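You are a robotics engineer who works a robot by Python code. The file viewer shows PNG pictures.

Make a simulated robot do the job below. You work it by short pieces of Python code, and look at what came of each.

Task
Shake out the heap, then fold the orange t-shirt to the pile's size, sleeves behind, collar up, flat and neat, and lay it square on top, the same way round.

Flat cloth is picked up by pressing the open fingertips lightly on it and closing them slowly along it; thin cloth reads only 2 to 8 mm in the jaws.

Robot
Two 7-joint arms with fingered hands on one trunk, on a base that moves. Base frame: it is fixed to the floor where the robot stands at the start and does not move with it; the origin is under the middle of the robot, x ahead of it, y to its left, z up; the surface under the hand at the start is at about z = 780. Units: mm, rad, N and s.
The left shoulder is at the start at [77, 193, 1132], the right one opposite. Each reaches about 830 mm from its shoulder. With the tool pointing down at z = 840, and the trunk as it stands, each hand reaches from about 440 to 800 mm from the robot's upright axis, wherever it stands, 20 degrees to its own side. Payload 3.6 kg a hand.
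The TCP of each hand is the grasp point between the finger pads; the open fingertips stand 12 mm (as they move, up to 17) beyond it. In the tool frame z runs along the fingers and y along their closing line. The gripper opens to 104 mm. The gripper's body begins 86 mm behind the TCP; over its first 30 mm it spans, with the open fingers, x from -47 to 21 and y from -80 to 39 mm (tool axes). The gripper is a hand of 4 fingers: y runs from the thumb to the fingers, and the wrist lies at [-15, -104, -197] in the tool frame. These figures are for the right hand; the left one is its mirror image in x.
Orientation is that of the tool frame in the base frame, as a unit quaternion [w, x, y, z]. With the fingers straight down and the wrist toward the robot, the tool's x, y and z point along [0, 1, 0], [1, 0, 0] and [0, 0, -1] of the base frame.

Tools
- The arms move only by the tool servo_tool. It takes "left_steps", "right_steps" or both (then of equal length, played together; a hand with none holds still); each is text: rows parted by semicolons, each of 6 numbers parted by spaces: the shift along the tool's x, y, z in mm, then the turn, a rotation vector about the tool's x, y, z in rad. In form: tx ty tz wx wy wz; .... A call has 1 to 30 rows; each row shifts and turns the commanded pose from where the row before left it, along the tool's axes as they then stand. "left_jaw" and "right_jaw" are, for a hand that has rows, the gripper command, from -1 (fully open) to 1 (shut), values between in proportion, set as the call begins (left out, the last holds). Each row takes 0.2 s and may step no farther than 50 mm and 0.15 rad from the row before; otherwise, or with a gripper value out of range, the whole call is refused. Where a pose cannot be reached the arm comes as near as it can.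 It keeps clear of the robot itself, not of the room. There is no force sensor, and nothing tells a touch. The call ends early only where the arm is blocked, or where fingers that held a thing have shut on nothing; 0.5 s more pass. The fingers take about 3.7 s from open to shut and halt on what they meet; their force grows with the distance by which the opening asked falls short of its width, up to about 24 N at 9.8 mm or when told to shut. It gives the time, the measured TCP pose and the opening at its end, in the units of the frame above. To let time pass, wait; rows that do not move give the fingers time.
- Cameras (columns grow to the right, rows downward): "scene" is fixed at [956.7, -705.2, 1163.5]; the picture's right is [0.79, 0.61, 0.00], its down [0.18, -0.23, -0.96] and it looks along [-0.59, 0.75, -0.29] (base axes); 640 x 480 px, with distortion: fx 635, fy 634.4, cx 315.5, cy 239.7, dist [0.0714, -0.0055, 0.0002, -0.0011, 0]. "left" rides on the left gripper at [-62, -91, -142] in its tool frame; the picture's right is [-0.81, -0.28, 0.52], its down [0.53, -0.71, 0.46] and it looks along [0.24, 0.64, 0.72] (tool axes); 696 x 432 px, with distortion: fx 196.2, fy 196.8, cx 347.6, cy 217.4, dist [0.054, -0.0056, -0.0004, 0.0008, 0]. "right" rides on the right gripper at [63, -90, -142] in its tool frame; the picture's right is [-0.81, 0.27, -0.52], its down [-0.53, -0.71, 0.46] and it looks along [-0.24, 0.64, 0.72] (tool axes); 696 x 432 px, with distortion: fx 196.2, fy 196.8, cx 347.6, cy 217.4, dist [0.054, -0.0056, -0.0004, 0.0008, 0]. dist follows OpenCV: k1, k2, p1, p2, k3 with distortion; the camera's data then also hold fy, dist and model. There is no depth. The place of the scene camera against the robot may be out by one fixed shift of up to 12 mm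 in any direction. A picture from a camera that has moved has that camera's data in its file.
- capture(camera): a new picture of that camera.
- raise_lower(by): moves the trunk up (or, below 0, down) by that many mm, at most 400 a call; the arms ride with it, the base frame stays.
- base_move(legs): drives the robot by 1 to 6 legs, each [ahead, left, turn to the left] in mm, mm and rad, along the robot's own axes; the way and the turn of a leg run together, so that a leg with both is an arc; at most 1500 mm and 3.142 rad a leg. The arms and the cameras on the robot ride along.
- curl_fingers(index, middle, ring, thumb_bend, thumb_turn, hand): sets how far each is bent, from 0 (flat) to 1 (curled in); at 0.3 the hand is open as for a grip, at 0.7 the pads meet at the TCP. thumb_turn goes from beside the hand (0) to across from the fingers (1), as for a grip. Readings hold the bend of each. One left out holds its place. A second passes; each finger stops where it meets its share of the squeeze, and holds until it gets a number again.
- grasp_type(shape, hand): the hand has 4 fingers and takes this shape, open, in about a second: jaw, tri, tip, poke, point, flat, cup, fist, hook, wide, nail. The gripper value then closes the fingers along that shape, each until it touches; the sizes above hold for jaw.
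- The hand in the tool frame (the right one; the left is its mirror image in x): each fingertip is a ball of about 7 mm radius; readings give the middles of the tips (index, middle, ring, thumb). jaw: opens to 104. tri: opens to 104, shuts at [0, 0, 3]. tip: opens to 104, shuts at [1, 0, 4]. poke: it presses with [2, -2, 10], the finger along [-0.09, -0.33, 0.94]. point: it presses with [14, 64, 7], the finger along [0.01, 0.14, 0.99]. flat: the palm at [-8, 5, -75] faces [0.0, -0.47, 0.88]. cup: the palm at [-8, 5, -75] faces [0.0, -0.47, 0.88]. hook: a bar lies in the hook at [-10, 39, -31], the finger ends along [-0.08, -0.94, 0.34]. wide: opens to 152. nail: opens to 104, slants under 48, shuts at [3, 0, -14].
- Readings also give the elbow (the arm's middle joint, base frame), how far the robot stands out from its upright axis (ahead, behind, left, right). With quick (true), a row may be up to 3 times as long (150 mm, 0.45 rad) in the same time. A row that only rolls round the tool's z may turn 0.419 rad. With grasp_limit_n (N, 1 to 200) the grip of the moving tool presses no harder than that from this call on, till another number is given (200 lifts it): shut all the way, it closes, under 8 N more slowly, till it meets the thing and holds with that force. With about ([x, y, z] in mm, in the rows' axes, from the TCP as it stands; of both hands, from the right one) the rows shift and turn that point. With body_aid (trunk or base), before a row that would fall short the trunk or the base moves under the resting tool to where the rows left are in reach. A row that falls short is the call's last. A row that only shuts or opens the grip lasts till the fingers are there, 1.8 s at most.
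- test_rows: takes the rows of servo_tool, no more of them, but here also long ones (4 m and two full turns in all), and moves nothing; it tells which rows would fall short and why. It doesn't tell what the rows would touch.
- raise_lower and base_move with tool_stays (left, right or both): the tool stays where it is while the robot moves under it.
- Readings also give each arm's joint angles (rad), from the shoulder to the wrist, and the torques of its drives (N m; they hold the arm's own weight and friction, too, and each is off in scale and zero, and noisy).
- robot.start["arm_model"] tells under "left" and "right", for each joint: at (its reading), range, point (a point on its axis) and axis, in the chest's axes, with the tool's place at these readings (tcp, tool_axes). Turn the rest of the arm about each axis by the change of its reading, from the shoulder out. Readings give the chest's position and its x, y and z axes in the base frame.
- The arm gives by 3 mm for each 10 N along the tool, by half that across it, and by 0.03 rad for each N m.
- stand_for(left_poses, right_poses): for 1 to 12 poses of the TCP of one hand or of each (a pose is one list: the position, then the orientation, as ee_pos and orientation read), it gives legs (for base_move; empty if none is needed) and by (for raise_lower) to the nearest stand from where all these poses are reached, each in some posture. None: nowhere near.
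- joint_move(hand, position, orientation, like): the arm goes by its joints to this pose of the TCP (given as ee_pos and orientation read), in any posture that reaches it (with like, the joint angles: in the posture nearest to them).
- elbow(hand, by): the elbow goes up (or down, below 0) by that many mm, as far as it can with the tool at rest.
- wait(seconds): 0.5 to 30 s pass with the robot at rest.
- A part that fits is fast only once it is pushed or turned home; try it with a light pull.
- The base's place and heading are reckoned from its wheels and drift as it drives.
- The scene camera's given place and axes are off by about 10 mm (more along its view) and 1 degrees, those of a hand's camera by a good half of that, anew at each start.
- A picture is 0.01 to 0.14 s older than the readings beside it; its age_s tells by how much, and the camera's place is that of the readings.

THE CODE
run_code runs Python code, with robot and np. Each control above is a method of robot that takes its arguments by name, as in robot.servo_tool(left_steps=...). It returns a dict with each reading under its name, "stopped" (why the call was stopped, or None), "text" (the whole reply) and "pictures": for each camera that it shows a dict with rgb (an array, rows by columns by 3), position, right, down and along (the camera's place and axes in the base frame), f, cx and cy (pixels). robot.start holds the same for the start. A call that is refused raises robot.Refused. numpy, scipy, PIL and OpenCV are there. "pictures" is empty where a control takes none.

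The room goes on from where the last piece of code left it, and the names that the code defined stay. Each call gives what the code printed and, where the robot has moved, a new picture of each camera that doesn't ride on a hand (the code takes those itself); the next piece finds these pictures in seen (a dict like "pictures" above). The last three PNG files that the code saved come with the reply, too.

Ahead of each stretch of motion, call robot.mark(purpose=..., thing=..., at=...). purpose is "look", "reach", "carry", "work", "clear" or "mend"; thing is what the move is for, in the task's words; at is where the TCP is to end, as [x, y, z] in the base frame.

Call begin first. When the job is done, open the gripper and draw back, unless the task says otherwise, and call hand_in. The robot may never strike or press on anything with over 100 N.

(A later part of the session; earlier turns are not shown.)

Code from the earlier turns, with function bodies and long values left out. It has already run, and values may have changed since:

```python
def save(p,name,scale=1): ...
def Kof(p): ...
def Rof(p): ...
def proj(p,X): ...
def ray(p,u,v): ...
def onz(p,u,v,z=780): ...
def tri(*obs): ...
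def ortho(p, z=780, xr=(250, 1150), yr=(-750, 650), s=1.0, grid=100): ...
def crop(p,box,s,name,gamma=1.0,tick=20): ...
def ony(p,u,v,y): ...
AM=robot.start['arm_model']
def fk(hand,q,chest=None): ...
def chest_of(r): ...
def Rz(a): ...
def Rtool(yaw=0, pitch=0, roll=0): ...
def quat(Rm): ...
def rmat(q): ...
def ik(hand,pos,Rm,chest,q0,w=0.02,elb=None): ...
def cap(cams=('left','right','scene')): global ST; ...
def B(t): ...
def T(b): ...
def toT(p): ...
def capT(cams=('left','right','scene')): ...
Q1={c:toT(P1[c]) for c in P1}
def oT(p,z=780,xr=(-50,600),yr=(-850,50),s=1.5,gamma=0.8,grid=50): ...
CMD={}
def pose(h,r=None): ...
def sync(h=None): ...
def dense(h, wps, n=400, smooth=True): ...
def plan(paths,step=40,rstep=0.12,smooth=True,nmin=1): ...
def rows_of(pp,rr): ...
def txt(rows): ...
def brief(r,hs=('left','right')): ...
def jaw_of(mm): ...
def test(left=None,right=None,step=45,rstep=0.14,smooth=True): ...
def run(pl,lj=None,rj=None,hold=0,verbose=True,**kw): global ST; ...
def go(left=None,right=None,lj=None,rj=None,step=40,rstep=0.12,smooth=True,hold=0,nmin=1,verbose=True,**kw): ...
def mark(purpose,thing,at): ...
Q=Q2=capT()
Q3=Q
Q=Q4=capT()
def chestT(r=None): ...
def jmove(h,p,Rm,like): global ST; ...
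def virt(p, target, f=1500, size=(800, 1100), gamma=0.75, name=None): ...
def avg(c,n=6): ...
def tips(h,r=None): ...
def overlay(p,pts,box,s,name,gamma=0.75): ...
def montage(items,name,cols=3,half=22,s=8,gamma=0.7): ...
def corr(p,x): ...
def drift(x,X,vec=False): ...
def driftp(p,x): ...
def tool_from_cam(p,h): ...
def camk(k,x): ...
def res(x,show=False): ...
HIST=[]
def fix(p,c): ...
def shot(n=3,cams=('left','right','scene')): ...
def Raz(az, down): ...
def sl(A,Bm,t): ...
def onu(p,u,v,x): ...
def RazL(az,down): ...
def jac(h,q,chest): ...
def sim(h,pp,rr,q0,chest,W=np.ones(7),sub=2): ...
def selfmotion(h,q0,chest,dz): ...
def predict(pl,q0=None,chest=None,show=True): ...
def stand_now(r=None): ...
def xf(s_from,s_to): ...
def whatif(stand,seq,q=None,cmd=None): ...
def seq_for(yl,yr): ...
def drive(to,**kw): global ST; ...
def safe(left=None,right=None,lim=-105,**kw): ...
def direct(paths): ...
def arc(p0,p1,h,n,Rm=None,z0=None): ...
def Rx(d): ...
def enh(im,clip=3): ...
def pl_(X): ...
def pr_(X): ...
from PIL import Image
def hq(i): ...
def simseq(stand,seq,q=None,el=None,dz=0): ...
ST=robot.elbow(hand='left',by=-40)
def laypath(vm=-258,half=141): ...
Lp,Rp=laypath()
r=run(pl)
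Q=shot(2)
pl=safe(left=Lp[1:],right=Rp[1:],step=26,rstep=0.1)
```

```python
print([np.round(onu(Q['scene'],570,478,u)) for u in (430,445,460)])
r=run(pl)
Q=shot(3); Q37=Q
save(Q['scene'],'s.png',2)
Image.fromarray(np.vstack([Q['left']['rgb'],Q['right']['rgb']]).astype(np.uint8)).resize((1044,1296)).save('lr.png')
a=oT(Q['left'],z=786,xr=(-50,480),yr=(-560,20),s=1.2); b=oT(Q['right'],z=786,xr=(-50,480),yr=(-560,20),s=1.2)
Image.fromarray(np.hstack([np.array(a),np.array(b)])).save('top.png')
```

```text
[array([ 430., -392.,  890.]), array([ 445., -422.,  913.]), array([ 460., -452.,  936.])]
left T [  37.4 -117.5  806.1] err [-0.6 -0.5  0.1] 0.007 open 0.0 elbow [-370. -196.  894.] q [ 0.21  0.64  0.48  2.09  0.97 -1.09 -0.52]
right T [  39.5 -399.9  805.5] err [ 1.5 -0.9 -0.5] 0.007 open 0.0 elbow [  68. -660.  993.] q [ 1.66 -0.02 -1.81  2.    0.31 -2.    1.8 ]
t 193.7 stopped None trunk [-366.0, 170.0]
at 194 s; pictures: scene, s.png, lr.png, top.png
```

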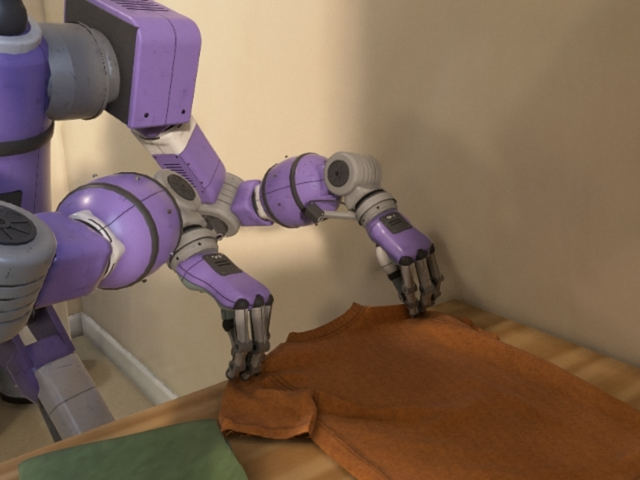

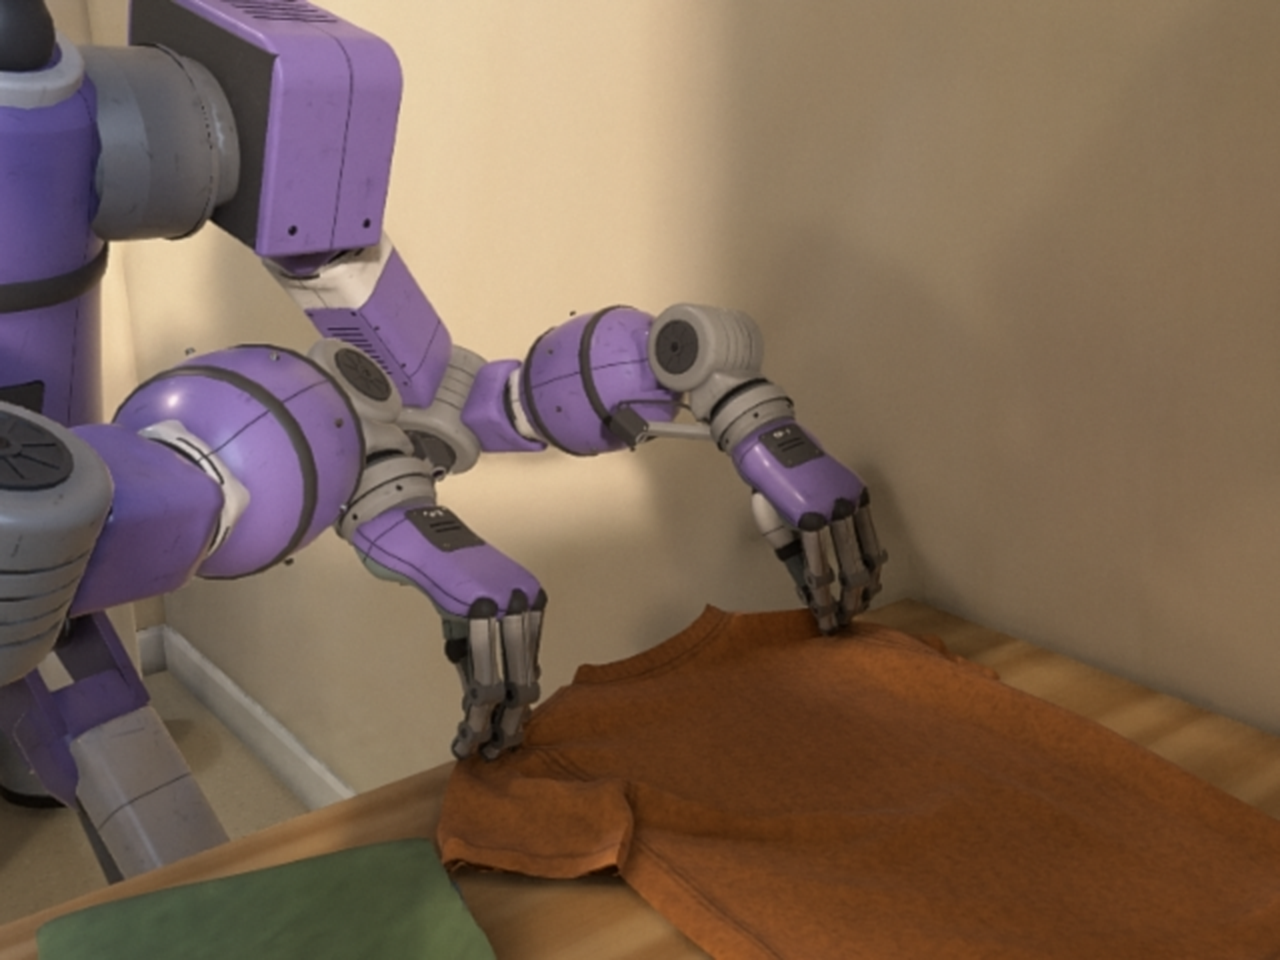

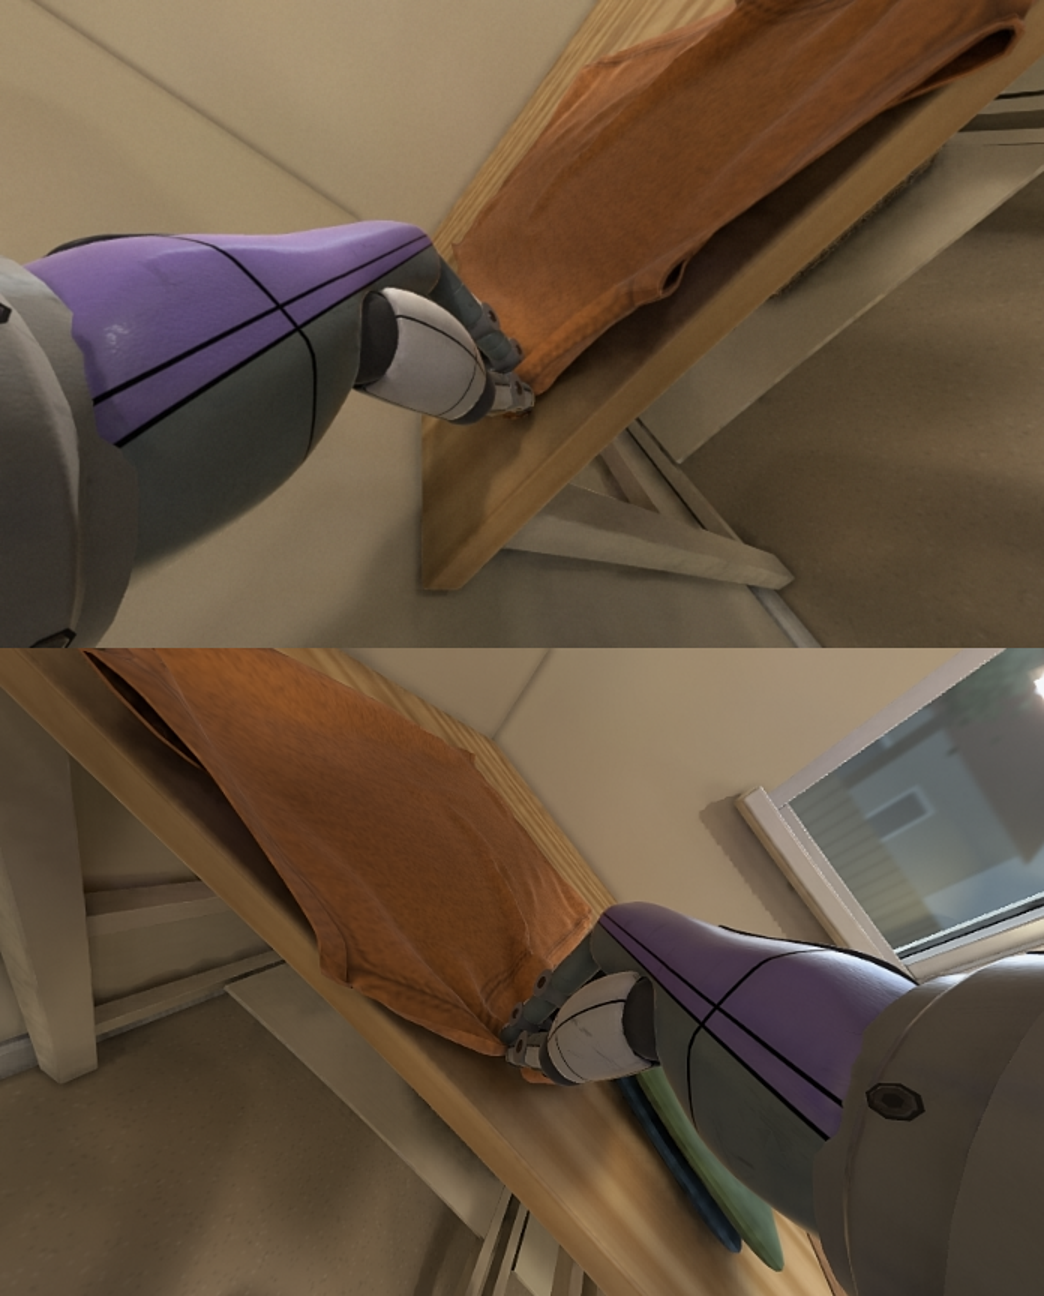

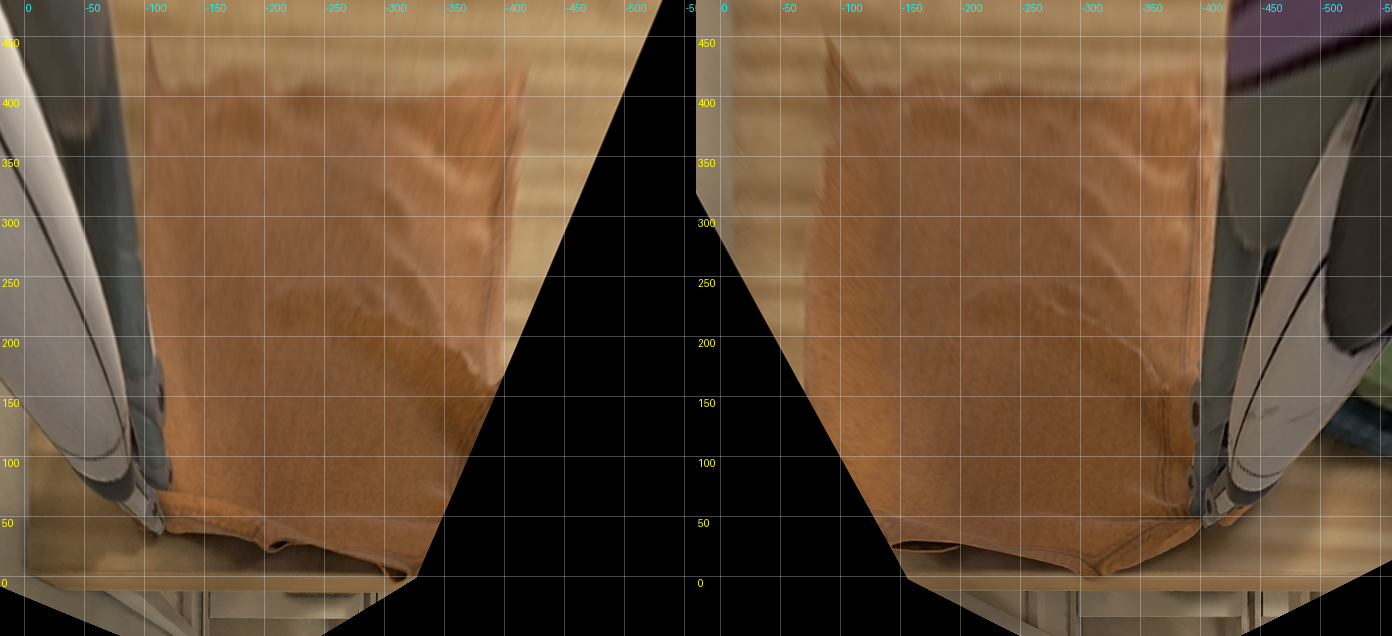

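```python
S=Q['scene']
for nm,px,z in (('R cuff top',(222,432),788),('R cuff low',(310,437),786),('R armpit',(315,393),800),('L cuff top',(470,319),788),('L cuff low',(499,338),788),('pile NL top',(216,420),809)):
    print(nm,np.round(onz(S,*px,z)))
crop(S,(380,280,560,380),7,'cl.png',gamma=0.65)
crop(S,(190,350,350,460),8,'cr.png',gamma=0.65)
crop(Q['right'],(330,240,560,432),5,'cr2.png',gamma=0.65)
```

```text
R cuff top [ 107. -471.  788.]
R cuff low [ 168. -405.  786.]
R armpit [ 124. -363.  800.]
L cuff top [ 86. -50. 788.]
L cuff low [150. -69. 788.]
pile NL top [ 114. -481.  809.]
at 194 s; pictures: cl.png, cr.png, cr2.png
```

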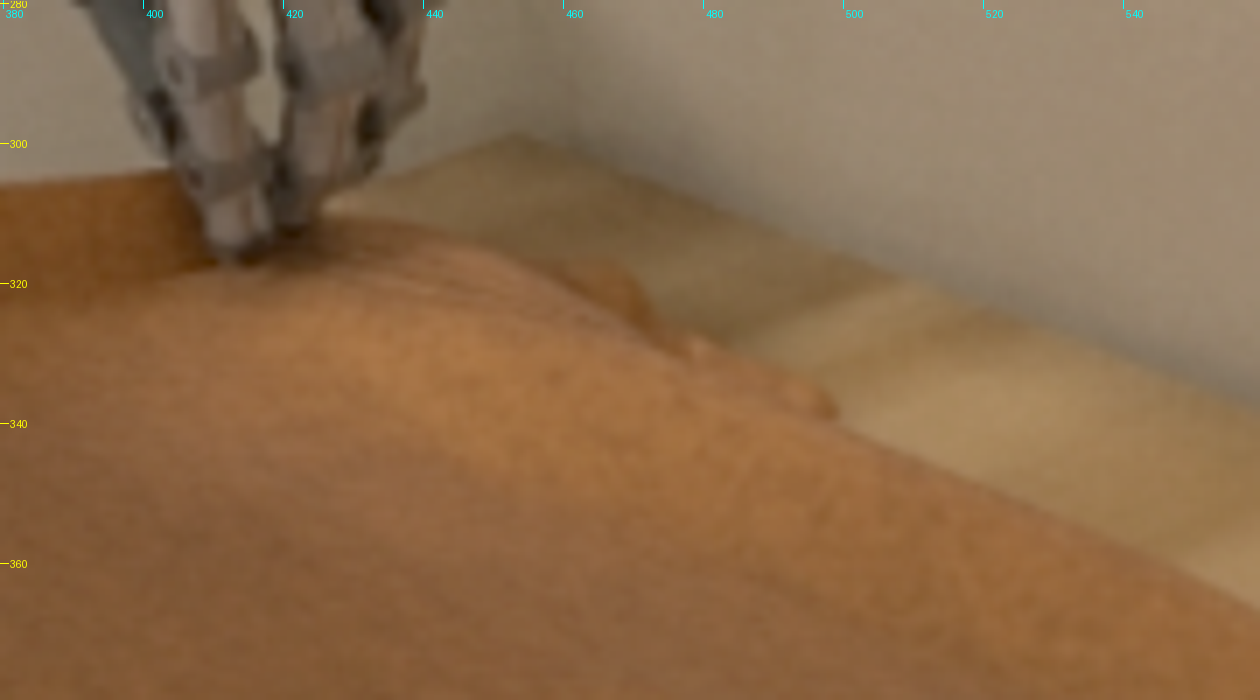

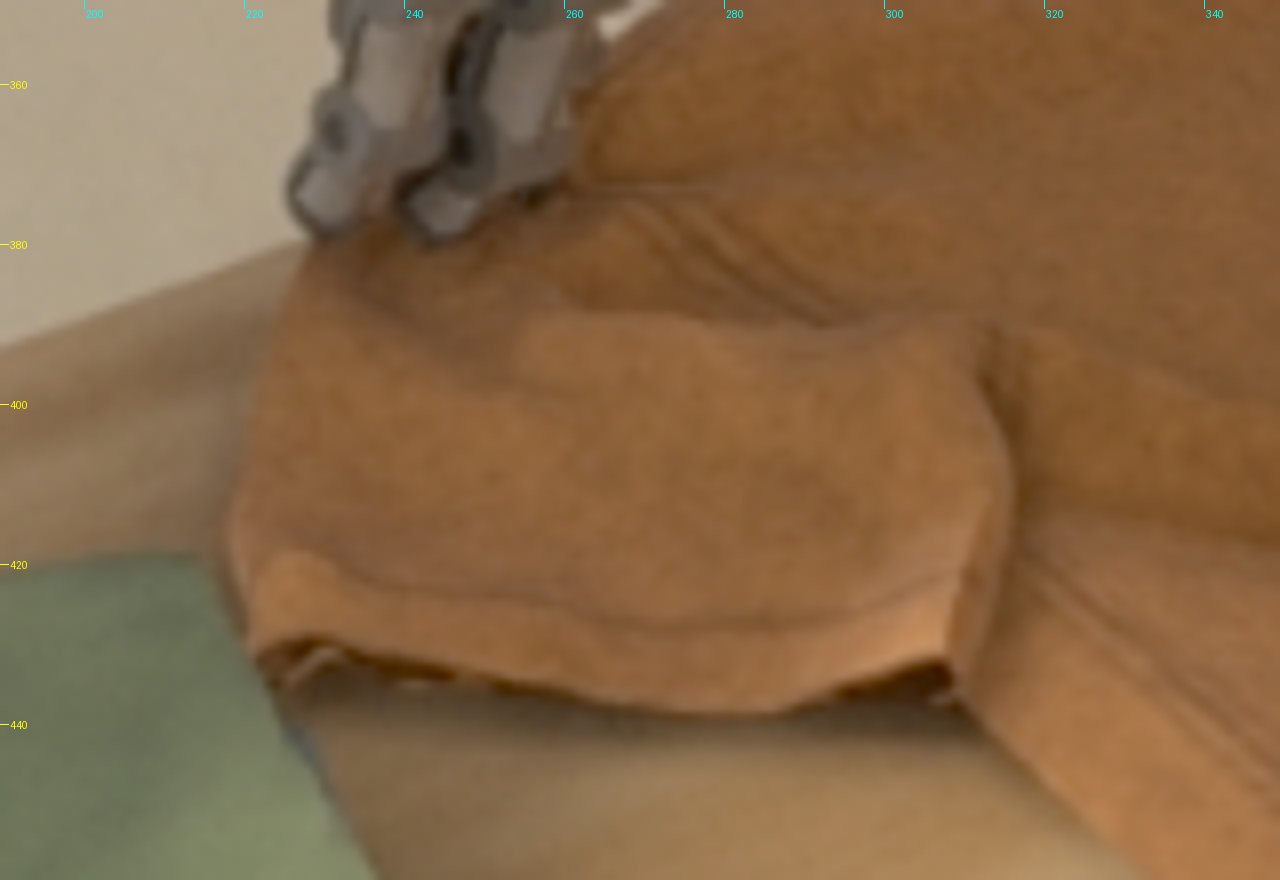

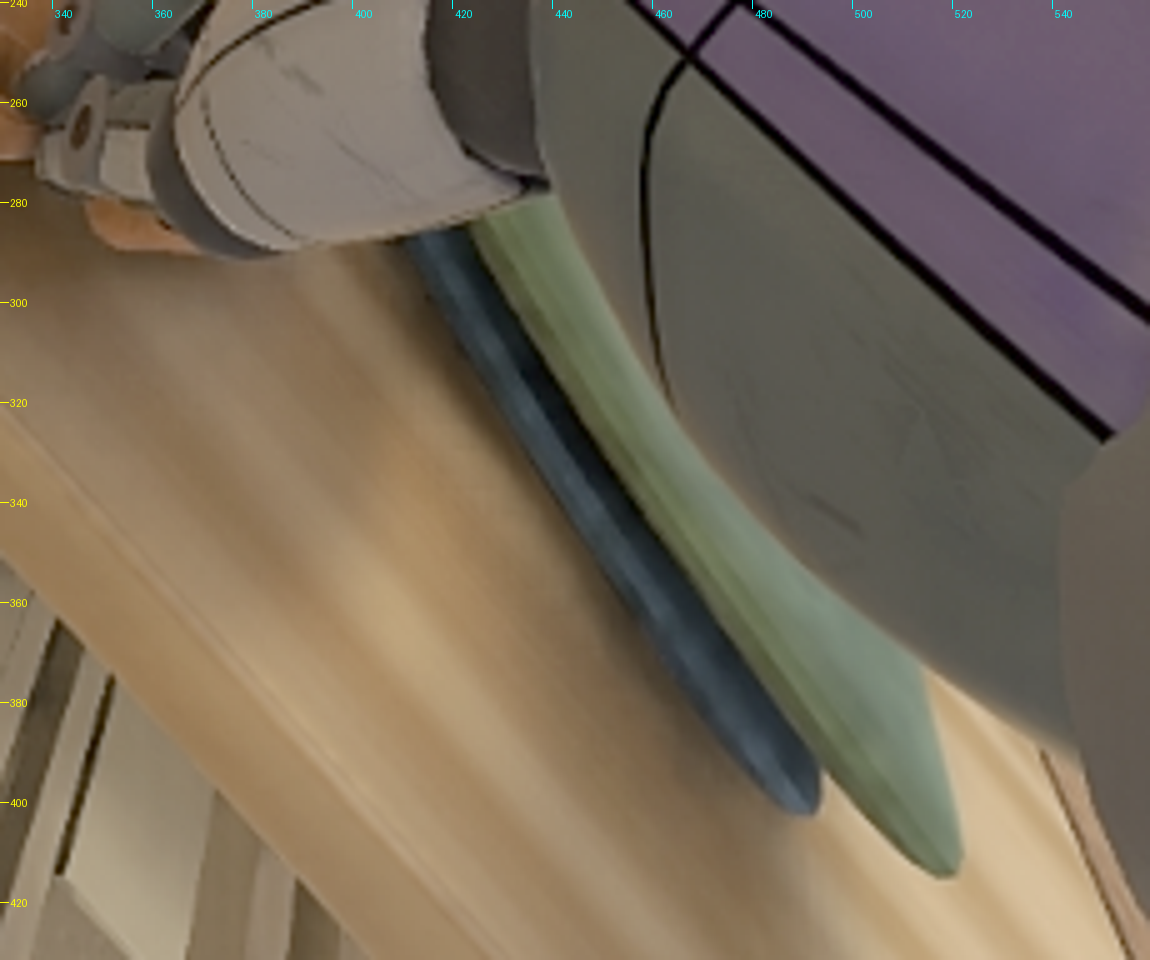

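```python
L=Q['left'];R_=Q['right']
for nm,p_,px in (('L foot tip',L,(795/1.5,580/1.5)),('L foot2',L,(775/1.5,590/1.5)),('L foot R',R_,(60/1.5,(1083-648)/1.5)),('L foot R2',R_,(97/1.5,(1070-648)/1.5))):
    print(nm,np.round(onz(p_,*px,0)))
print('shelf corner',tri((L,680/1.5,462/1.5),(R_,225/1.5,(990-648)/1.5)))
P0r=fix(robot.start['pictures']['right'],'right') if 'dist' in robot.start['pictures']['right'] else None
print(np.round(onz(P0r,970-696,382,0)),np.round(onz(P0r,835-696,258,0)))
print(np.round(onz(R_,485/1.5,(1290-648)/1.5,0)))
```

```text
L foot tip [ 28. -35.   0.]
L foot2 [32.  7.  0.]
L foot R [ 28. -38.   0.]
L foot R2 [ 64. -43.   0.]
shelf corner (array([232.5, -42.2, 136.6]), [1.5, 1.5])
[ 388. -648.    0.] [602. 125.   0.]
[ 216. -997.    0.]
at 194 s; pictures: none, as the robot has not moved
```

```python
def foldarc(p0,p1,h,R0_,R1_,n=6):
    p0=np.array(p0,float);p1=np.array(p1,float);out=[]
    for i in range(1,n+1):
        a=np.pi*i/n; s=(1-np.cos(a))/2; s=0.6*s+0.4*i/n
        p=p0+(p1-p0)*s; p[2]+=h*np.sin(a)
        out.append((p,sl(R0_,R1_,i/n)))
    return out
def P3(*a): return np.array(a,float)
def tocur(stand,p,Rm):
    f,Rr=xf(np.array(stand,float),stand_now()); return f(p),Rr@Rm
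def trial(stand,yfar=90,el=0,verbose=True):
    stand=np.array(stand,float)
    # release and pre-poses at the present stand
    preL=tocur(stand,P3(85,-110,900),Rtool(90,0)); preR=tocur(stand,P3(370,-170,900),Rtool(yfar,0))
    o0,q=simseq(stand_now(),[('rel',{'left':[(P3(26,-113,803),None),(P3(10,-125,850),None),(P3(60,-230,910),Rtool(20,8)),preL],'right':[(P3(26,-395,803),None),(P3(12,-400,850),None),(P3(140,-470,920),Rtool(30,8)),preR]})])
    seq=([('elbow','left',el)] if el else [])+[
      ('Lgrip',{'left':[(P3(78,-62,792),Rtool(90,0))],'right':[(P3(385,-112,792),Rtool(yfar,0))]}),
      ('Lfold',{'left':foldarc((78,-62,792),(65,-290,802),105,Rtool(90,0),Rtool(90,15)),'right':foldarc((385,-112,792),(385,-208,800),48,Rtool(yfar,0),Rtool(90,15))}),
      ('up',{'left':[(P3(75,-290,880),Rtool(70,5)),(P3(110,-370,900),Rtool(-10,0)),(P3(95,-450,850),Rtool(-90,0)),(P3(95,-458,792),Rtool(-90,0))],'right':[(P3(385,-215,860),Rtool(90,5)),(P3(385,-320,880),Rtool(90,0)),(P3(385,-400,850),Rtool(90,0)),(P3(385,-405,792),Rtool(90,0))]}),
      ('Rfold',{'left':foldarc((95,-458,792),(70,-235,806),105,Rtool(-90,0),Rtool(-90,0)),'right':foldarc((385,-405,792),(385,-310,800),48,Rtool(90,0),Rtool(90,-10))})]
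    o,q=simseq(stand,seq,q)
    if verbose:
        print('==',stand,yfar,el,preL[0].round(),preR[0].round())
        for n,d in o0+o:
            for h in d: print('   ',n,h,{k:(float(v) if k=='err' else v) for k,v in d[h].items()})
    return o0+o
for st,yf in (((-215,-480,.785),90),((-190,-530,.7),80),((-180,-520,.55),75)):
    trial(st,yf)
```

```text
== [-215.    -480.       0.785] 90 0 [ 139. -436.  900.] [ 346. -641.  900.]
    rel left {'err': 9.8, 'ev': -120, 'wv': -111, 'ez': 844, 'wr': 367, 'er': 327, 'q': [2.08, 0.35, -1.65, 1.99, 1.06, -1.98, 2.36]}
    rel right {'err': 0.0, 'ev': -619, 'wv': -423, 'ez': 1051, 'wr': 242, 'er': 392, 'q': [2.18, 0.83, -1.81, 1.38, 1.87, -0.78, -0.35]}
    Lgrip left {'err': 0.0, 'ev': -9, 'wv': -166, 'ez': 1072, 'wr': 397, 'er': 473, 'q': [1.92, 0.43, -1.83, 1.86, 0.83, -1.74, 2.3]}
    Lgrip right {'err': 0.0, 'ev': -459, 'wv': -216, 'ez': 1075, 'wr': 643, 'er': 482, 'q': [1.92, 0.54, -1.74, 0.92, 1.98, -0.69, -0.62]}
    Lfold left {'err': 39.9, 'ev': -9, 'wv': -185, 'ez': 1087, 'wr': 293, 'er': 363, 'q': [2.03, -0.37, -2.09, 1.68, 1.23, -1.98, 2.89]}
    Lfold right {'err': 0.0, 'ev': -475, 'wv': -227, 'ez': 1064, 'wr': 627, 'er': 488, 'q': [1.75, 0.99, -1.58, 1.39, 2.12, -0.45, -0.87]}
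    up left {'err': 4.0, 'ev': -86, 'wv': -322, 'ez': 1107, 'wr': 236, 'er': 333, 'q': [2.06, -0.17, -2.0, 1.72, 1.92, -0.61, -0.74]}
    up right {'err': 0.0, 'ev': -595, 'wv': -338, 'ez': 1084, 'wr': 615, 'er': 511, 'q': [1.95, 1.41, -1.85, 1.65, 2.05, -0.63, -0.89]}
    Rfold left {'err': 0.0, 'ev': -7, 'wv': -131, 'ez': 1099, 'wr': 352, 'er': 408, 'q': [2.02, 0.41, -1.88, 1.74, 2.09, -0.97, -1.3]}
    Rfold right {'err': 0.0, 'ev': -623, 'wv': -379, 'ez': 1113, 'wr': 615, 'er': 516, 'q': [2.04, 1.08, -1.87, 1.51, 1.78, -0.78, -0.47]}
== [-190.  -530.     0.7] 80 0 [ 127. -342.  900.] [ 350. -529.  900.]
    rel left {'err': 6.4, 'ev': -106, 'wv': -111, 'ez': 855, 'wr': 383, 'er': 354, 'q': [2.03, 0.64, -1.6, 2.11, 0.99, -1.97, 2.25]}
    rel right {'err': 0.0, 'ev': -620, 'wv': -423, 'ez': 1054, 'wr': 241, 'er': 392, 'q': [2.17, 0.56, -1.8, 1.3, 1.65, -0.75, 0.05]}
    Lgrip left {'err': 0.0, 'ev': -31, 'wv': -166, 'ez': 1066, 'wr': 417, 'er': 497, 'q': [1.87, 0.7, -1.75, 1.95, 0.74, -1.71, 2.2]}
    Lgrip right {'err': 0.0, 'ev': -466, 'wv': -217, 'ez': 1067, 'wr': 622, 'er': 449, 'q': [1.91, 0.24, -1.72, 0.74, 1.77, -0.67, -0.3]}
    Lfold left {'err': 54.0, 'ev': -31, 'wv': -185, 'ez': 1080, 'wr': 295, 'er': 411, 'q': [2.05, -0.09, -2.1, 1.88, 1.15, -1.97, 2.91]}
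    Lfold right {'err': 0.0, 'ev': -483, 'wv': -228, 'ez': 1048, 'wr': 614, 'er': 459, 'q': [1.76, 0.74, -1.55, 1.29, 1.9, -0.46, -0.66]}
    up left {'err': 30.8, 'ev': -92, 'wv': -322, 'ez': 1130, 'wr': 242, 'er': 329, 'q': [2.6, -0.35, -2.52, 1.92, 0.87, 0.33, 0.64]}
    up right {'err': 0.0, 'ev': -605, 'wv': -338, 'ez': 1069, 'wr': 590, 'er': 496, 'q': [1.9, 1.19, -1.76, 1.67, 1.83, -0.62, -0.61]}
    Rfold left {'err': 0.0, 'ev': -70, 'wv': -131, 'ez': 1216, 'wr': 354, 'er': 329, 'q': [2.47, 0.38, -2.54, 1.82, -0.3, 0.68, 1.21]}
    Rfold right {'err': 0.0, 'ev': -637, 'wv': -379, 'ez': 1101, 'wr': 591, 'er': 506, 'q': [2.0, 0.83, -1.8, 1.43, 1.69, -0.81, -0.33]}
== [-180.   -520.      0.55] 75 0 [  73. -286.  900.] [ 322. -437.  900.]
    rel left {'err': 6.9, 'ev': -97, 'wv': -111, 'ez': 848, 'wr': 377, 'er': 339, 'q': [2.08, 0.85, -1.67, 2.28, 1.05, -1.98, 2.39]}
    rel right {'err': 0.0, 'ev': -622, 'wv': -423, 'ez': 1055, 'wr': 241, 'er': 392, 'q': [2.15, 0.35, -1.77, 1.24, 1.57, -0.77, 0.16]}
    Lgrip left {'err': 0.0, 'ev': -7, 'wv': -166, 'ez': 1082, 'wr': 403, 'er': 512, 'q': [1.9, 0.92, -1.84, 2.12, 0.75, -1.72, 2.32]}
    Lgrip right {'err': 0.1, 'ev': -460, 'wv': -217, 'ez': 1061, 'wr': 600, 'er': 416, 'q': [1.89, 0.01, -1.69, 0.59, 1.7, -0.69, -0.24]}
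    Lfold left {'err': 88.8, 'ev': -7, 'wv': -185, 'ez': 1094, 'wr': 307, 'er': 437, 'q': [2.04, 0.08, -2.1, 1.93, 1.14, -1.98, 2.93]}
    Lfold right {'err': 0.0, 'ev': -479, 'wv': -228, 'ez': 1034, 'wr': 601, 'er': 430, 'q': [1.75, 0.53, -1.51, 1.2, 1.85, -0.53, -0.68]}
    up left {'err': 65.8, 'ev': -87, 'wv': -322, 'ez': 852, 'wr': 231, 'er': 307, 'q': [0.94, 0.14, -0.92, 2.07, 1.02, -1.73, -0.77]}
    up right {'err': 0.0, 'ev': -604, 'wv': -338, 'ez': 1056, 'wr': 580, 'er': 478, 'q': [1.87, 1.0, -1.69, 1.62, 1.77, -0.67, -0.58]}
    Rfold left {'err': 0.0, 'ev': -118, 'wv': -131, 'ez': 860, 'wr': 340, 'er': 317, 'q': [0.93, 0.53, -0.44, 2.0, 1.4, -1.89, -1.18]}
    Rfold right {'err': 0.0, 'ev': -638, 'wv': -379, 'ez': 1091, 'wr': 580, 'er': 491, 'q': [1.97, 0.63, -1.74, 1.36, 1.68, -0.85, -0.35]}
at 194 s; pictures: none, as the robot has not moved
```

```python
def chest_at(stand):
    f,Rm=xf(stand_now(),np.array(stand,float)); c,C=chestT(); return (f(c),Rm@C)
def show(o):
    for n,d in o:
        for h in d: print('   ',n,h,{k:(float(v) if k=='err' else v) for k,v in d[h].items()})
def trialL(stand,yn=(70,95),yf=(85,90),el=0,pe=0):
    stand=np.array(stand,float)
    preL=tocur(stand,P3(70,-120,900),Rtool(yn[0],0)); preR=tocur(stand,P3(360,-180,900),Rtool(yf[0],0))
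    o0,q=simseq(stand_now(),[('rel',{'left':[(P3(26,-113,803),None),(P3(10,-125,850),None),(P3(100,-250,910),Rtool(0,8)),preL],'right':[(P3(26,-395,803),None),(P3(12,-400,850),None),(P3(140,-540,920),Rtool(15,8)),preR]})])
    seq=([('elbow','left',el)] if el else [])+[
      ('Lgrip',{'left':[(P3(78,-62,792),Rtool(yn[0],0))],'right':[(P3(385,-112,792),Rtool(yf[0],0))]}),
      ('Lfold',{'left':foldarc((78,-62,792),(65,-290,802),105,Rtool(yn[0],0),Rtool(yn[1],pe)),'right':foldarc((385,-112,792),(385,-208,800),48,Rtool(yf[0],0),Rtool(yf[1],15))})]
    o,q=simseq(stand,seq,q)
    print('==',stand,preL[0].round(),preR[0].round()); show(o0+o); return q
for st in ((-230,-540,1.2),(-220,-560,1.05),(-240,-500,1.3)):
    trialL(st)
```

```text
== [-230.  -540.     1.2] [ 203. -604.  900.] [ 312. -879.  900.]
    rel left {'err': 0.0, 'ev': -152, 'wv': -111, 'ez': 898, 'wr': 393, 'er': 324, 'q': [1.33, -0.21, -0.9, 1.68, -0.02, -1.95, 0.93]}
    rel right {'err': 0.0, 'ev': -617, 'wv': -423, 'ez': 1052, 'wr': 242, 'er': 392, 'q': [2.31, 1.37, -1.92, 1.58, 1.68, -0.77, -0.12]}
    Lgrip left {'err': 0.0, 'ev': -217, 'wv': -155, 'ez': 914, 'wr': 424, 'er': 321, 'q': [1.26, -0.14, -0.92, 1.39, -0.03, -1.56, 0.95]}
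    Lgrip right {'err': 0.0, 'ev': -460, 'wv': -217, 'ez': 1100, 'wr': 661, 'er': 514, 'q': [1.98, 1.04, -1.89, 1.1, 1.99, -0.55, -0.43]}
    Lfold left {'err': 180.0, 'ev': -219, 'wv': -171, 'ez': 921, 'wr': 417, 'er': 312, 'q': [1.37, -0.25, -1.03, 1.41, -0.02, -1.96, 1.21]}
    Lfold right {'err': 0.0, 'ev': -475, 'wv': -228, 'ez': 1103, 'wr': 655, 'er': 516, 'q': [1.75, 1.43, -1.72, 1.44, 2.59, -0.34, -1.2]}
== [-220.   -560.      1.05] [ 208. -506.  900.] [ 357. -761.  900.]
    rel left {'err': 0.0, 'ev': -152, 'wv': -111, 'ez': 899, 'wr': 408, 'er': 375, 'q': [1.45, 0.1, -0.97, 1.82, 0.25, -1.98, 1.16]}
    rel right {'err': 0.0, 'ev': -617, 'wv': -423, 'ez': 1053, 'wr': 242, 'er': 392, 'q': [2.24, 1.06, -1.89, 1.45, 1.71, -0.74, -0.08]}
    Lgrip left {'err': 0.0, 'ev': -168, 'wv': -155, 'ez': 931, 'wr': 435, 'er': 387, 'q': [1.35, 0.16, -1.02, 1.55, 0.18, -1.59, 1.13]}
    Lgrip right {'err': 0.0, 'ev': -463, 'wv': -217, 'ez': 1081, 'wr': 660, 'er': 497, 'q': [1.93, 0.72, -1.77, 0.88, 1.95, -0.63, -0.45]}
    Lfold left {'err': 0.0, 'ev': -120, 'wv': -171, 'ez': 938, 'wr': 324, 'er': 386, 'q': [1.86, -0.18, -1.82, 1.75, 0.94, -1.96, 2.55]}
    Lfold right {'err': 0.0, 'ev': -478, 'wv': -228, 'ez': 1076, 'wr': 651, 'er': 502, 'q': [1.72, 1.17, -1.59, 1.36, 2.2, -0.38, -0.86]}
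== [-240.  -500.     1.3] [ 167. -683.  900.] [ 249. -967.  900.]
    rel left {'err': 0.0, 'ev': -152, 'wv': -111, 'ez': 894, 'wr': 364, 'er': 327, 'q': [1.45, -0.29, -1.13, 1.62, 0.15, -1.94, 1.14]}
    rel right {'err': 0.0, 'ev': -618, 'wv': -423, 'ez': 1055, 'wr': 242, 'er': 392, 'q': [2.36, 1.66, -1.91, 1.67, 1.67, -0.85, -0.22]}
    Lgrip left {'err': 0.0, 'ev': -173, 'wv': -155, 'ez': 939, 'wr': 399, 'er': 323, 'q': [1.37, -0.22, -1.19, 1.34, 0.11, -1.56, 1.13]}
    Lgrip right {'err': 0.0, 'ev': -451, 'wv': -217, 'ez': 1117, 'wr': 654, 'er': 513, 'q': [2.09, 1.3, -2.05, 1.27, 2.06, -0.49, -0.5]}
    Lfold left {'err': 71.8, 'ev': -125, 'wv': -171, 'ez': 947, 'wr': 299, 'er': 314, 'q': [1.8, -0.36, -1.87, 1.69, 0.85, -1.91, 2.42]}
    Lfold right {'err': 0.0, 'ev': -466, 'wv': -228, 'ez': 1111, 'wr': 655, 'er': 507, 'q': [2.29, 1.68, -2.3, 1.49, 2.73, -0.4, -1.4]}
at 194 s; pictures: none, as the robot has not moved
```

```python
LO,HI=np.array(AM['left']['range']).T
def simarm(h,stand,q0,wps,start=None):
    chs=chest_at(stand); keep=dict(CMD)
    try:
        p,a,_=fk(h,q0,chs); CMD[h]=(p,a)
        pl=plan({h:wps},step=30); o=sim(h,*pl[h],q0,chs)
    finally: CMD.update(keep)
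    Qs=np.array([x[0] for x in o]); E=np.array([x[1] for x in o]); W=np.array([x[3] for x in o])
    mg=np.minimum(Qs-LO,HI-Qs).min(0)
    fi,_=xf(np.array(stand,float),np.zeros(3)); Wl=np.array([fi(w) for w in W])
    return dict(q=Qs[-1],err=max(x[2] for x in o),ev=E[:,1].max(),mg=mg,wr=np.hypot(Wl[:,0],Wl[:,1]).min(),E=E,W=W,Qs=Qs)
res=[]
for st in ((-220,-560,1.05),(-250,-560,1.05),(-220,-610,1.05),(-250,-600,1.15),(-200,-620,0.95),(-220,-640,1.1),(-260,-540,0.95)):
    chs=chest_at(st)
    qr,er,_,_=ik('right',P3(385,-112,792),Rtool(85,0),chs,np.array([1.93,.72,-1.77,.88,1.95,-.63,-.45]))
    q0,e0,_,el=ik('left',P3(78,-62,792),Rtool(70,0),chs,np.array([1.35,.16,-1.02,1.55,.18,-1.59,1.13]))
    for (ye,pe,ro) in ((95,0,0),(95,-15,0),(95,-10,20),(95,-10,-20),(85,-15,-15)):
        for dz in (0,60):
            q1=selfmotion('left',q0,chs,dz)[0] if dz else q0
            r=simarm('left',st,q1,foldarc((78,-62,792),(65,-290,802),105,Rtool(70,0),Rtool(ye,pe,ro)))
            print(st,'Rq4',qr[3].round(2),round(er),(ye,pe,ro),dz,'err',round(r['err']),'ev',round(r['ev']),'mg2',r['mg'][1].round(2),'mg6',r['mg'][5].round(2),'mg7',r['mg'][6].round(2),'wr',round(r['wr']))
```

```text
(-220, -560, 1.05) Rq4 0.88 0 (95, 0, 0) 0 err 0 ev -124 mg2 0.22 mg6 0.03 mg7 0.46 wr 324
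(-220, -560, 1.05) Rq4 0.88 0 (95, 0, 0) 60 err 0 ev -123 mg2 0.22 mg6 0.02 mg7 0.46 wr 324
(-220, -560, 1.05) Rq4 0.88 0 (95, -15, 0) 0 err 0 ev -126 mg2 0.38 mg6 0.02 mg7 0.67 wr 351
(-220, -560, 1.05) Rq4 0.88 0 (95, -15, 0) 60 err 0 ev -125 mg2 0.38 mg6 0.03 mg7 0.66 wr 351
(-220, -560, 1.05) Rq4 0.88 0 (95, -10, 20) 0 err 0 ev -129 mg2 0.14 mg6 0.02 mg7 0.84 wr 396
(-220, -560, 1.05) Rq4 0.88 0 (95, -10, 20) 60 err 0 ev -127 mg2 0.14 mg6 0.02 mg7 0.84 wr 396
(-220, -560, 1.05) Rq4 0.88 0 (95, -10, -20) 0 err 0 ev -128 mg2 0.48 mg6 0.03 mg7 0.47 wr 284
(-220, -560, 1.05) Rq4 0.88 0 (95, -10, -20) 60 err 0 ev -123 mg2 0.48 mg6 0.02 mg7 0.48 wr 284
(-220, -560, 1.05) Rq4 0.88 0 (85, -15, -15) 0 err 0 ev -134 mg2 0.49 mg6 0.02 mg7 0.83 wr 310
(-220, -560, 1.05) Rq4 0.88 0 (85, -15, -15) 60 err 0 ev -121 mg2 0.52 mg6 0.02 mg7 0.83 wr 310
(-250, -560, 1.05) Rq4 0.62 0 (95, 0, 0) 0 err 0 ev -139 mg2 0.16 mg6 0.02 mg7 0.56 wr 350
(-250, -560, 1.05) Rq4 0.62 0 (95, 0, 0) 60 err 0 ev -133 mg2 0.16 mg6 0.02 mg7 0.56 wr 350
(-250, -560, 1.05) Rq4 0.62 0 (95, -15, 0) 0 err 0 ev -145 mg2 0.3 mg6 0.02 mg7 0.75 wr 375
(-250, -560, 1.05) Rq4 0.62 0 (95, -15, 0) 60 err 0 ev -132 mg2 0.3 mg6 0.03 mg7 0.75 wr 375
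(-250, -560, 1.05) Rq4 0.62 0 (95, -10, 20) 0 err 0 ev -146 mg2 0.06 mg6 0.02 mg7 0.94 wr 421
(-250, -560, 1.05) Rq4 0.62 0 (95, -10, 20) 60 err 0 ev -135 mg2 0.06 mg6 0.02 mg7 0.94 wr 421
(-250, -560, 1.05) Rq4 0.62 0 (95, -10, -20) 0 err 0 ev -147 mg2 0.41 mg6 0.02 mg7 0.57 wr 307
(-250, -560, 1.05) Rq4 0.62 0 (95, -10, -20) 60 err 0 ev -129 mg2 0.41 mg6 0.02 mg7 0.58 wr 307
(-250, -560, 1.05) Rq4 0.62 0 (85, -15, -15) 0 err 0 ev -154 mg2 0.39 mg6 0.02 mg7 0.92 wr 332
(-250, -560, 1.05) Rq4 0.62 0 (85, -15, -15) 60 err 0 ev -128 mg2 0.43 mg6 0.03 mg7 0.91 wr 332
(-220, -610, 1.05) Rq4 0.35 0 (95, 0, 0) 0 err 0 ev -173 mg2 0.34 mg6 0.03 mg7 0.63 wr 352
(-220, -610, 1.05) Rq4 0.35 0 (95, 0, 0) 60 err 0 ev -166 mg2 0.34 mg6 0.03 mg7 0.63 wr 352
(-220, -610, 1.05) Rq4 0.35 0 (95, -15, 0) 0 err 0 ev -176 mg2 0.46 mg6 0.02 mg7 0.86 wr 384
(-220, -610, 1.05) Rq4 0.35 0 (95, -15, 0) 60 err 0 ev -165 mg2 0.46 mg6 0.02 mg7 0.86 wr 384
(-220, -610, 1.05) Rq4 0.35 0 (95, -10, 20) 0 err 0 ev -179 mg2 0.23 mg6 0.02 mg7 0.98 wr 426
(-220, -610, 1.05) Rq4 0.35 0 (95, -10, 20) 60 err 0 ev -168 mg2 0.23 mg6 0.02 mg7 0.98 wr 426
(-220, -610, 1.05) Rq4 0.35 0 (95, -10, -20) 0 err 0 ev -190 mg2 0.52 mg6 0.03 mg7 0.77 wr 320
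(-220, -610, 1.05) Rq4 0.35 0 (95, -10, -20) 60 err 0 ev -163 mg2 0.57 mg6 0.03 mg7 0.77 wr 320
(-220, -610, 1.05) Rq4 0.35 0 (85, -15, -15) 0 err 0 ev -196 mg2 0.52 mg6 0.03 mg7 1.1 wr 348
(-220, -610, 1.05) Rq4 0.35 0 (85, -15, -15) 60 err 0 ev -162 mg2 0.6 mg6 0.1 mg7 0.97 wr 348
(-250, -600, 1.15) Rq4 0.37 0 (95, 0, 0) 0 err 0 ev -204 mg2 0.15 mg6 0.02 mg7 0.81 wr 371
(-250, -600, 1.15) Rq4 0.37 0 (95, 0, 0) 60 err 0 ev -175 mg2 0.14 mg6 0.04 mg7 0.78 wr 371
(-250, -600, 1.15) Rq4 0.37 0 (95, -15, 0) 0 err 0 ev -204 mg2 0.23 mg6 0.02 mg7 1.01 wr 400
(-250, -600, 1.15) Rq4 0.37 0 (95, -15, 0) 60 err 0 ev -175 mg2 0.24 mg6 0.15 mg7 0.87 wr 400
(-250, -600, 1.15) Rq4 0.37 0 (95, -10, 20) 0 err 10 ev -207 mg2 0.03 mg6 0.02 mg7 1.14 wr 441
(-250, -600, 1.15) Rq4 0.37 0 (95, -10, 20) 60 err 10 ev -181 mg2 0.03 mg6 0.03 mg7 1.14 wr 441
(-250, -600, 1.15) Rq4 0.37 0 (95, -10, -20) 0 err 0 ev -201 mg2 0.33 mg6 0.02 mg7 0.99 wr 333
(-250, -600, 1.15) Rq4 0.37 0 (95, -10, -20) 60 err 0 ev -167 mg2 0.39 mg6 0.22 mg7 0.59 wr 333
(-250, -600, 1.15) Rq4 0.37 0 (85, -15, -15) 0 err 0 ev -200 mg2 0.33 mg6 0.05 mg7 1.22 wr 360
(-250, -600, 1.15) Rq4 0.37 0 (85, -15, -15) 60 err 0 ev -167 mg2 0.42 mg6 0.31 mg7 0.83 wr 360
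(-200, -620, 0.95) Rq4 0.19 5 (95, 0, 0) 0 err 0 ev -156 mg2 0.52 mg6 0.02 mg7 0.52 wr 343
(-200, -620, 0.95) Rq4 0.19 5 (95, 0, 0) 60 err 0 ev -156 mg2 0.52 mg6 0.02 mg7 0.52 wr 343
(-200, -620, 0.95) Rq4 0.19 5 (95, -15, 0) 0 err 0 ev -158 mg2 0.65 mg6 0.03 mg7 0.76 wr 378
(-200, -620, 0.95) Rq4 0.19 5 (95, -15, 0) 60 err 0 ev -157 mg2 0.65 mg6 0.02 mg7 0.77 wr 378
(-200, -620, 0.95) Rq4 0.19 5 (95, -10, 20) 0 err 0 ev -158 mg2 0.43 mg6 0.02 mg7 0.87 wr 417
(-200, -620, 0.95) Rq4 0.19 5 (95, -10, 20) 60 err 0 ev -159 mg2 0.43 mg6 0.02 mg7 0.87 wr 417
(-200, -620, 0.95) Rq4 0.19 5 (95, -10, -20) 0 err 0 ev -167 mg2 0.69 mg6 0.03 mg7 0.66 wr 315
(-200, -620, 0.95) Rq4 0.19 5 (95, -10, -20) 60 err 0 ev -157 mg2 0.76 mg6 0.03 mg7 0.66 wr 315
(-200, -620, 0.95) Rq4 0.19 5 (85, -15, -15) 0 err 0 ev -174 mg2 0.69 mg6 0.03 mg7 1.01 wr 344
(-200, -620, 0.95) Rq4 0.19 5 (85, -15, -15) 60 err 0 ev -155 mg2 0.77 mg6 0.05 mg7 0.97 wr 344
(-220, -640, 1.1) Rq4 0.19 6 (95, 0, 0) 0 err 0 ev -214 mg2 0.35 mg6 0.03 mg7 0.81 wr 371
(-220, -640, 1.1) Rq4 0.19 6 (95, 0, 0) 60 err 0 ev -198 mg2 0.35 mg6 0.03 mg7 0.81 wr 371
(-220, -640, 1.1) Rq4 0.19 6 (95, -15, 0) 0 err 0 ev -220 mg2 0.42 mg6 0.02 mg7 1.03 wr 406
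(-220, -640, 1.1) Rq4 0.19 6 (95, -15, 0) 60 err 0 ev -198 mg2 0.43 mg6 0.04 mg7 1.01 wr 406
(-220, -640, 1.1) Rq4 0.19 6 (95, -10, 20) 0 err 0 ev -223 mg2 0.21 mg6 0.02 mg7 1.12 wr 445
(-220, -640, 1.1) Rq4 0.19 6 (95, -10, 20) 60 err 0 ev -203 mg2 0.21 mg6 0.03 mg7 1.12 wr 445
(-220, -640, 1.1) Rq4 0.19 6 (95, -10, -20) 0 err 0 ev -240 mg2 0.44 mg6 0.03 mg7 1.06 wr 343
(-220, -640, 1.1) Rq4 0.19 6 (95, -10, -20) 60 err 0 ev -194 mg2 0.58 mg6 0.15 mg7 0.79 wr 343
(-220, -640, 1.1) Rq4 0.19 6 (85, -15, -15) 0 err 0 ev -238 mg2 0.44 mg6 0.02 mg7 1.38 wr 372
(-220, -640, 1.1) Rq4 0.19 6 (85, -15, -15) 60 err 0 ev -193 mg2 0.6 mg6 0.22 mg7 1.01 wr 372
(-260, -540, 0.95) Rq4 0.4 0 (95, 0, 0) 0 err 0 ev -108 mg2 0.19 mg6 0.03 mg7 0.44 wr 350
(-260, -540, 0.95) Rq4 0.4 0 (95, 0, 0) 60 err 0 ev -106 mg2 0.19 mg6 0.02 mg7 0.44 wr 350
(-260, -540, 0.95) Rq4 0.4 0 (95, -15, 0) 0 err 0 ev -107 mg2 0.35 mg6 0.02 mg7 0.62 wr 372
(-260, -540, 0.95) Rq4 0.4 0 (95, -15, 0) 60 err 0 ev -105 mg2 0.35 mg6 0.02 mg7 0.62 wr 372
(-260, -540, 0.95) Rq4 0.4 0 (95, -10, 20) 0 err 0 ev -114 mg2 0.12 mg6 0.02 mg7 0.83 wr 420
(-260, -540, 0.95) Rq4 0.4 0 (95, -10, 20) 60 err 0 ev -107 mg2 0.12 mg6 0.03 mg7 0.83 wr 420
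(-260, -540, 0.95) Rq4 0.4 0 (95, -10, -20) 0 err 0 ev -110 mg2 0.44 mg6 0.02 mg7 0.38 wr 303
(-260, -540, 0.95) Rq4 0.4 0 (95, -10, -20) 60 err 0 ev -103 mg2 0.44 mg6 0.03 mg7 0.38 wr 303
(-260, -540, 0.95) Rq4 0.4 0 (85, -15, -15) 0 err 0 ev -113 mg2 0.48 mg6 0.03 mg7 0.73 wr 326
(-260, -540, 0.95) Rq4 0.4 0 (85, -15, -15) 60 err 0 ev -102 mg2 0.49 mg6 0.02 mg7 0.74 wr 326
at 194 s; pictures: none, as the robot has not moved
```

```python
tests=[P3(-100,-950,0),P3(-100,-950,780),P3(-200,-1000,300)]
def sees(p,X):
    d=X-p['position']; z=d@p['along']
    if z<=0: return False
    a=d@p['right']/z; b=d@p['down']/z
    return abs(a)<1.55 and abs(b)<1.0
cands=[]
for i in range(len(HIST)):
    for c in HIST[i][0]:
        if c=='scene': continue
        p=fix(HIST[i][0][c],c); s=[sees(p,X) for X in tests]
        if any(s): cands.append((i,c,s))
print(cands)
for c in ('left','right'):
    p=fix(robot.start['pictures'][c],c); print(c,[sees(p,X) for X in tests])
for k in ('Q1','Q2','Q3','Q4','Q5','Qp'):
    try:
        for c in globals()[k]: print(k,c,[sees(globals()[k][c],X) for X in tests])
    except Exception as e: print(k,e)
```

```text
[(28, 'right', [np.True_, np.False_, np.False_])]
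left [np.False_, False, False]
right [np.False_, np.False_, np.False_]
Q1 left [np.False_, False, np.False_]
Q1 right [np.True_, np.False_, np.False_]
Q1 scene [np.False_, np.True_, np.True_]
Q2 left [np.False_, False, np.False_]
Q2 right [np.True_, np.False_, np.False_]
Q2 scene [np.False_, np.True_, np.True_]
Q3 left [False, False, False]
Q3 right [np.True_, np.False_, np.False_]
Q3 scene [np.False_, np.True_, np.True_]
Q4 left [False, False, False]
Q4 right [np.True_, np.False_, np.False_]
Q4 scene [np.False_, np.True_, np.True_]
Q5 left [False, False, False]
Q5 right [False, False, False]
Q5 scene [np.False_, np.True_, np.True_]
Qp only integers, slices (`:`), ellipsis (`...`), numpy.newaxis (`None`) and integer or boolean arrays are valid indices
at 194 s; pictures: none, as the robot has not moved
```

```python
ims=[Q1['right'],Q2['right'],Q3['right'],Q4['right']]
im=np.vstack([np.hstack([ims[0]['rgb'],ims[1]['rgb']]),np.hstack([ims[2]['rgb'],ims[3]['rgb']])])
Image.fromarray(((im/255.)**0.7*255).astype(np.uint8)).save('h2.png')
a=oT(Q2['right'],z=0,xr=(-600,500),yr=(-1400,-300),s=0.6,grid=100); b=oT(Q2['right'],z=780,xr=(-600,500),yr=(-1400,-300),s=0.6,grid=100)
Image.fromarray(np.hstack([np.array(a),np.array(b)])).save('top.png')
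```

```text
at 194 s; pictures: h2.png, top.png
```

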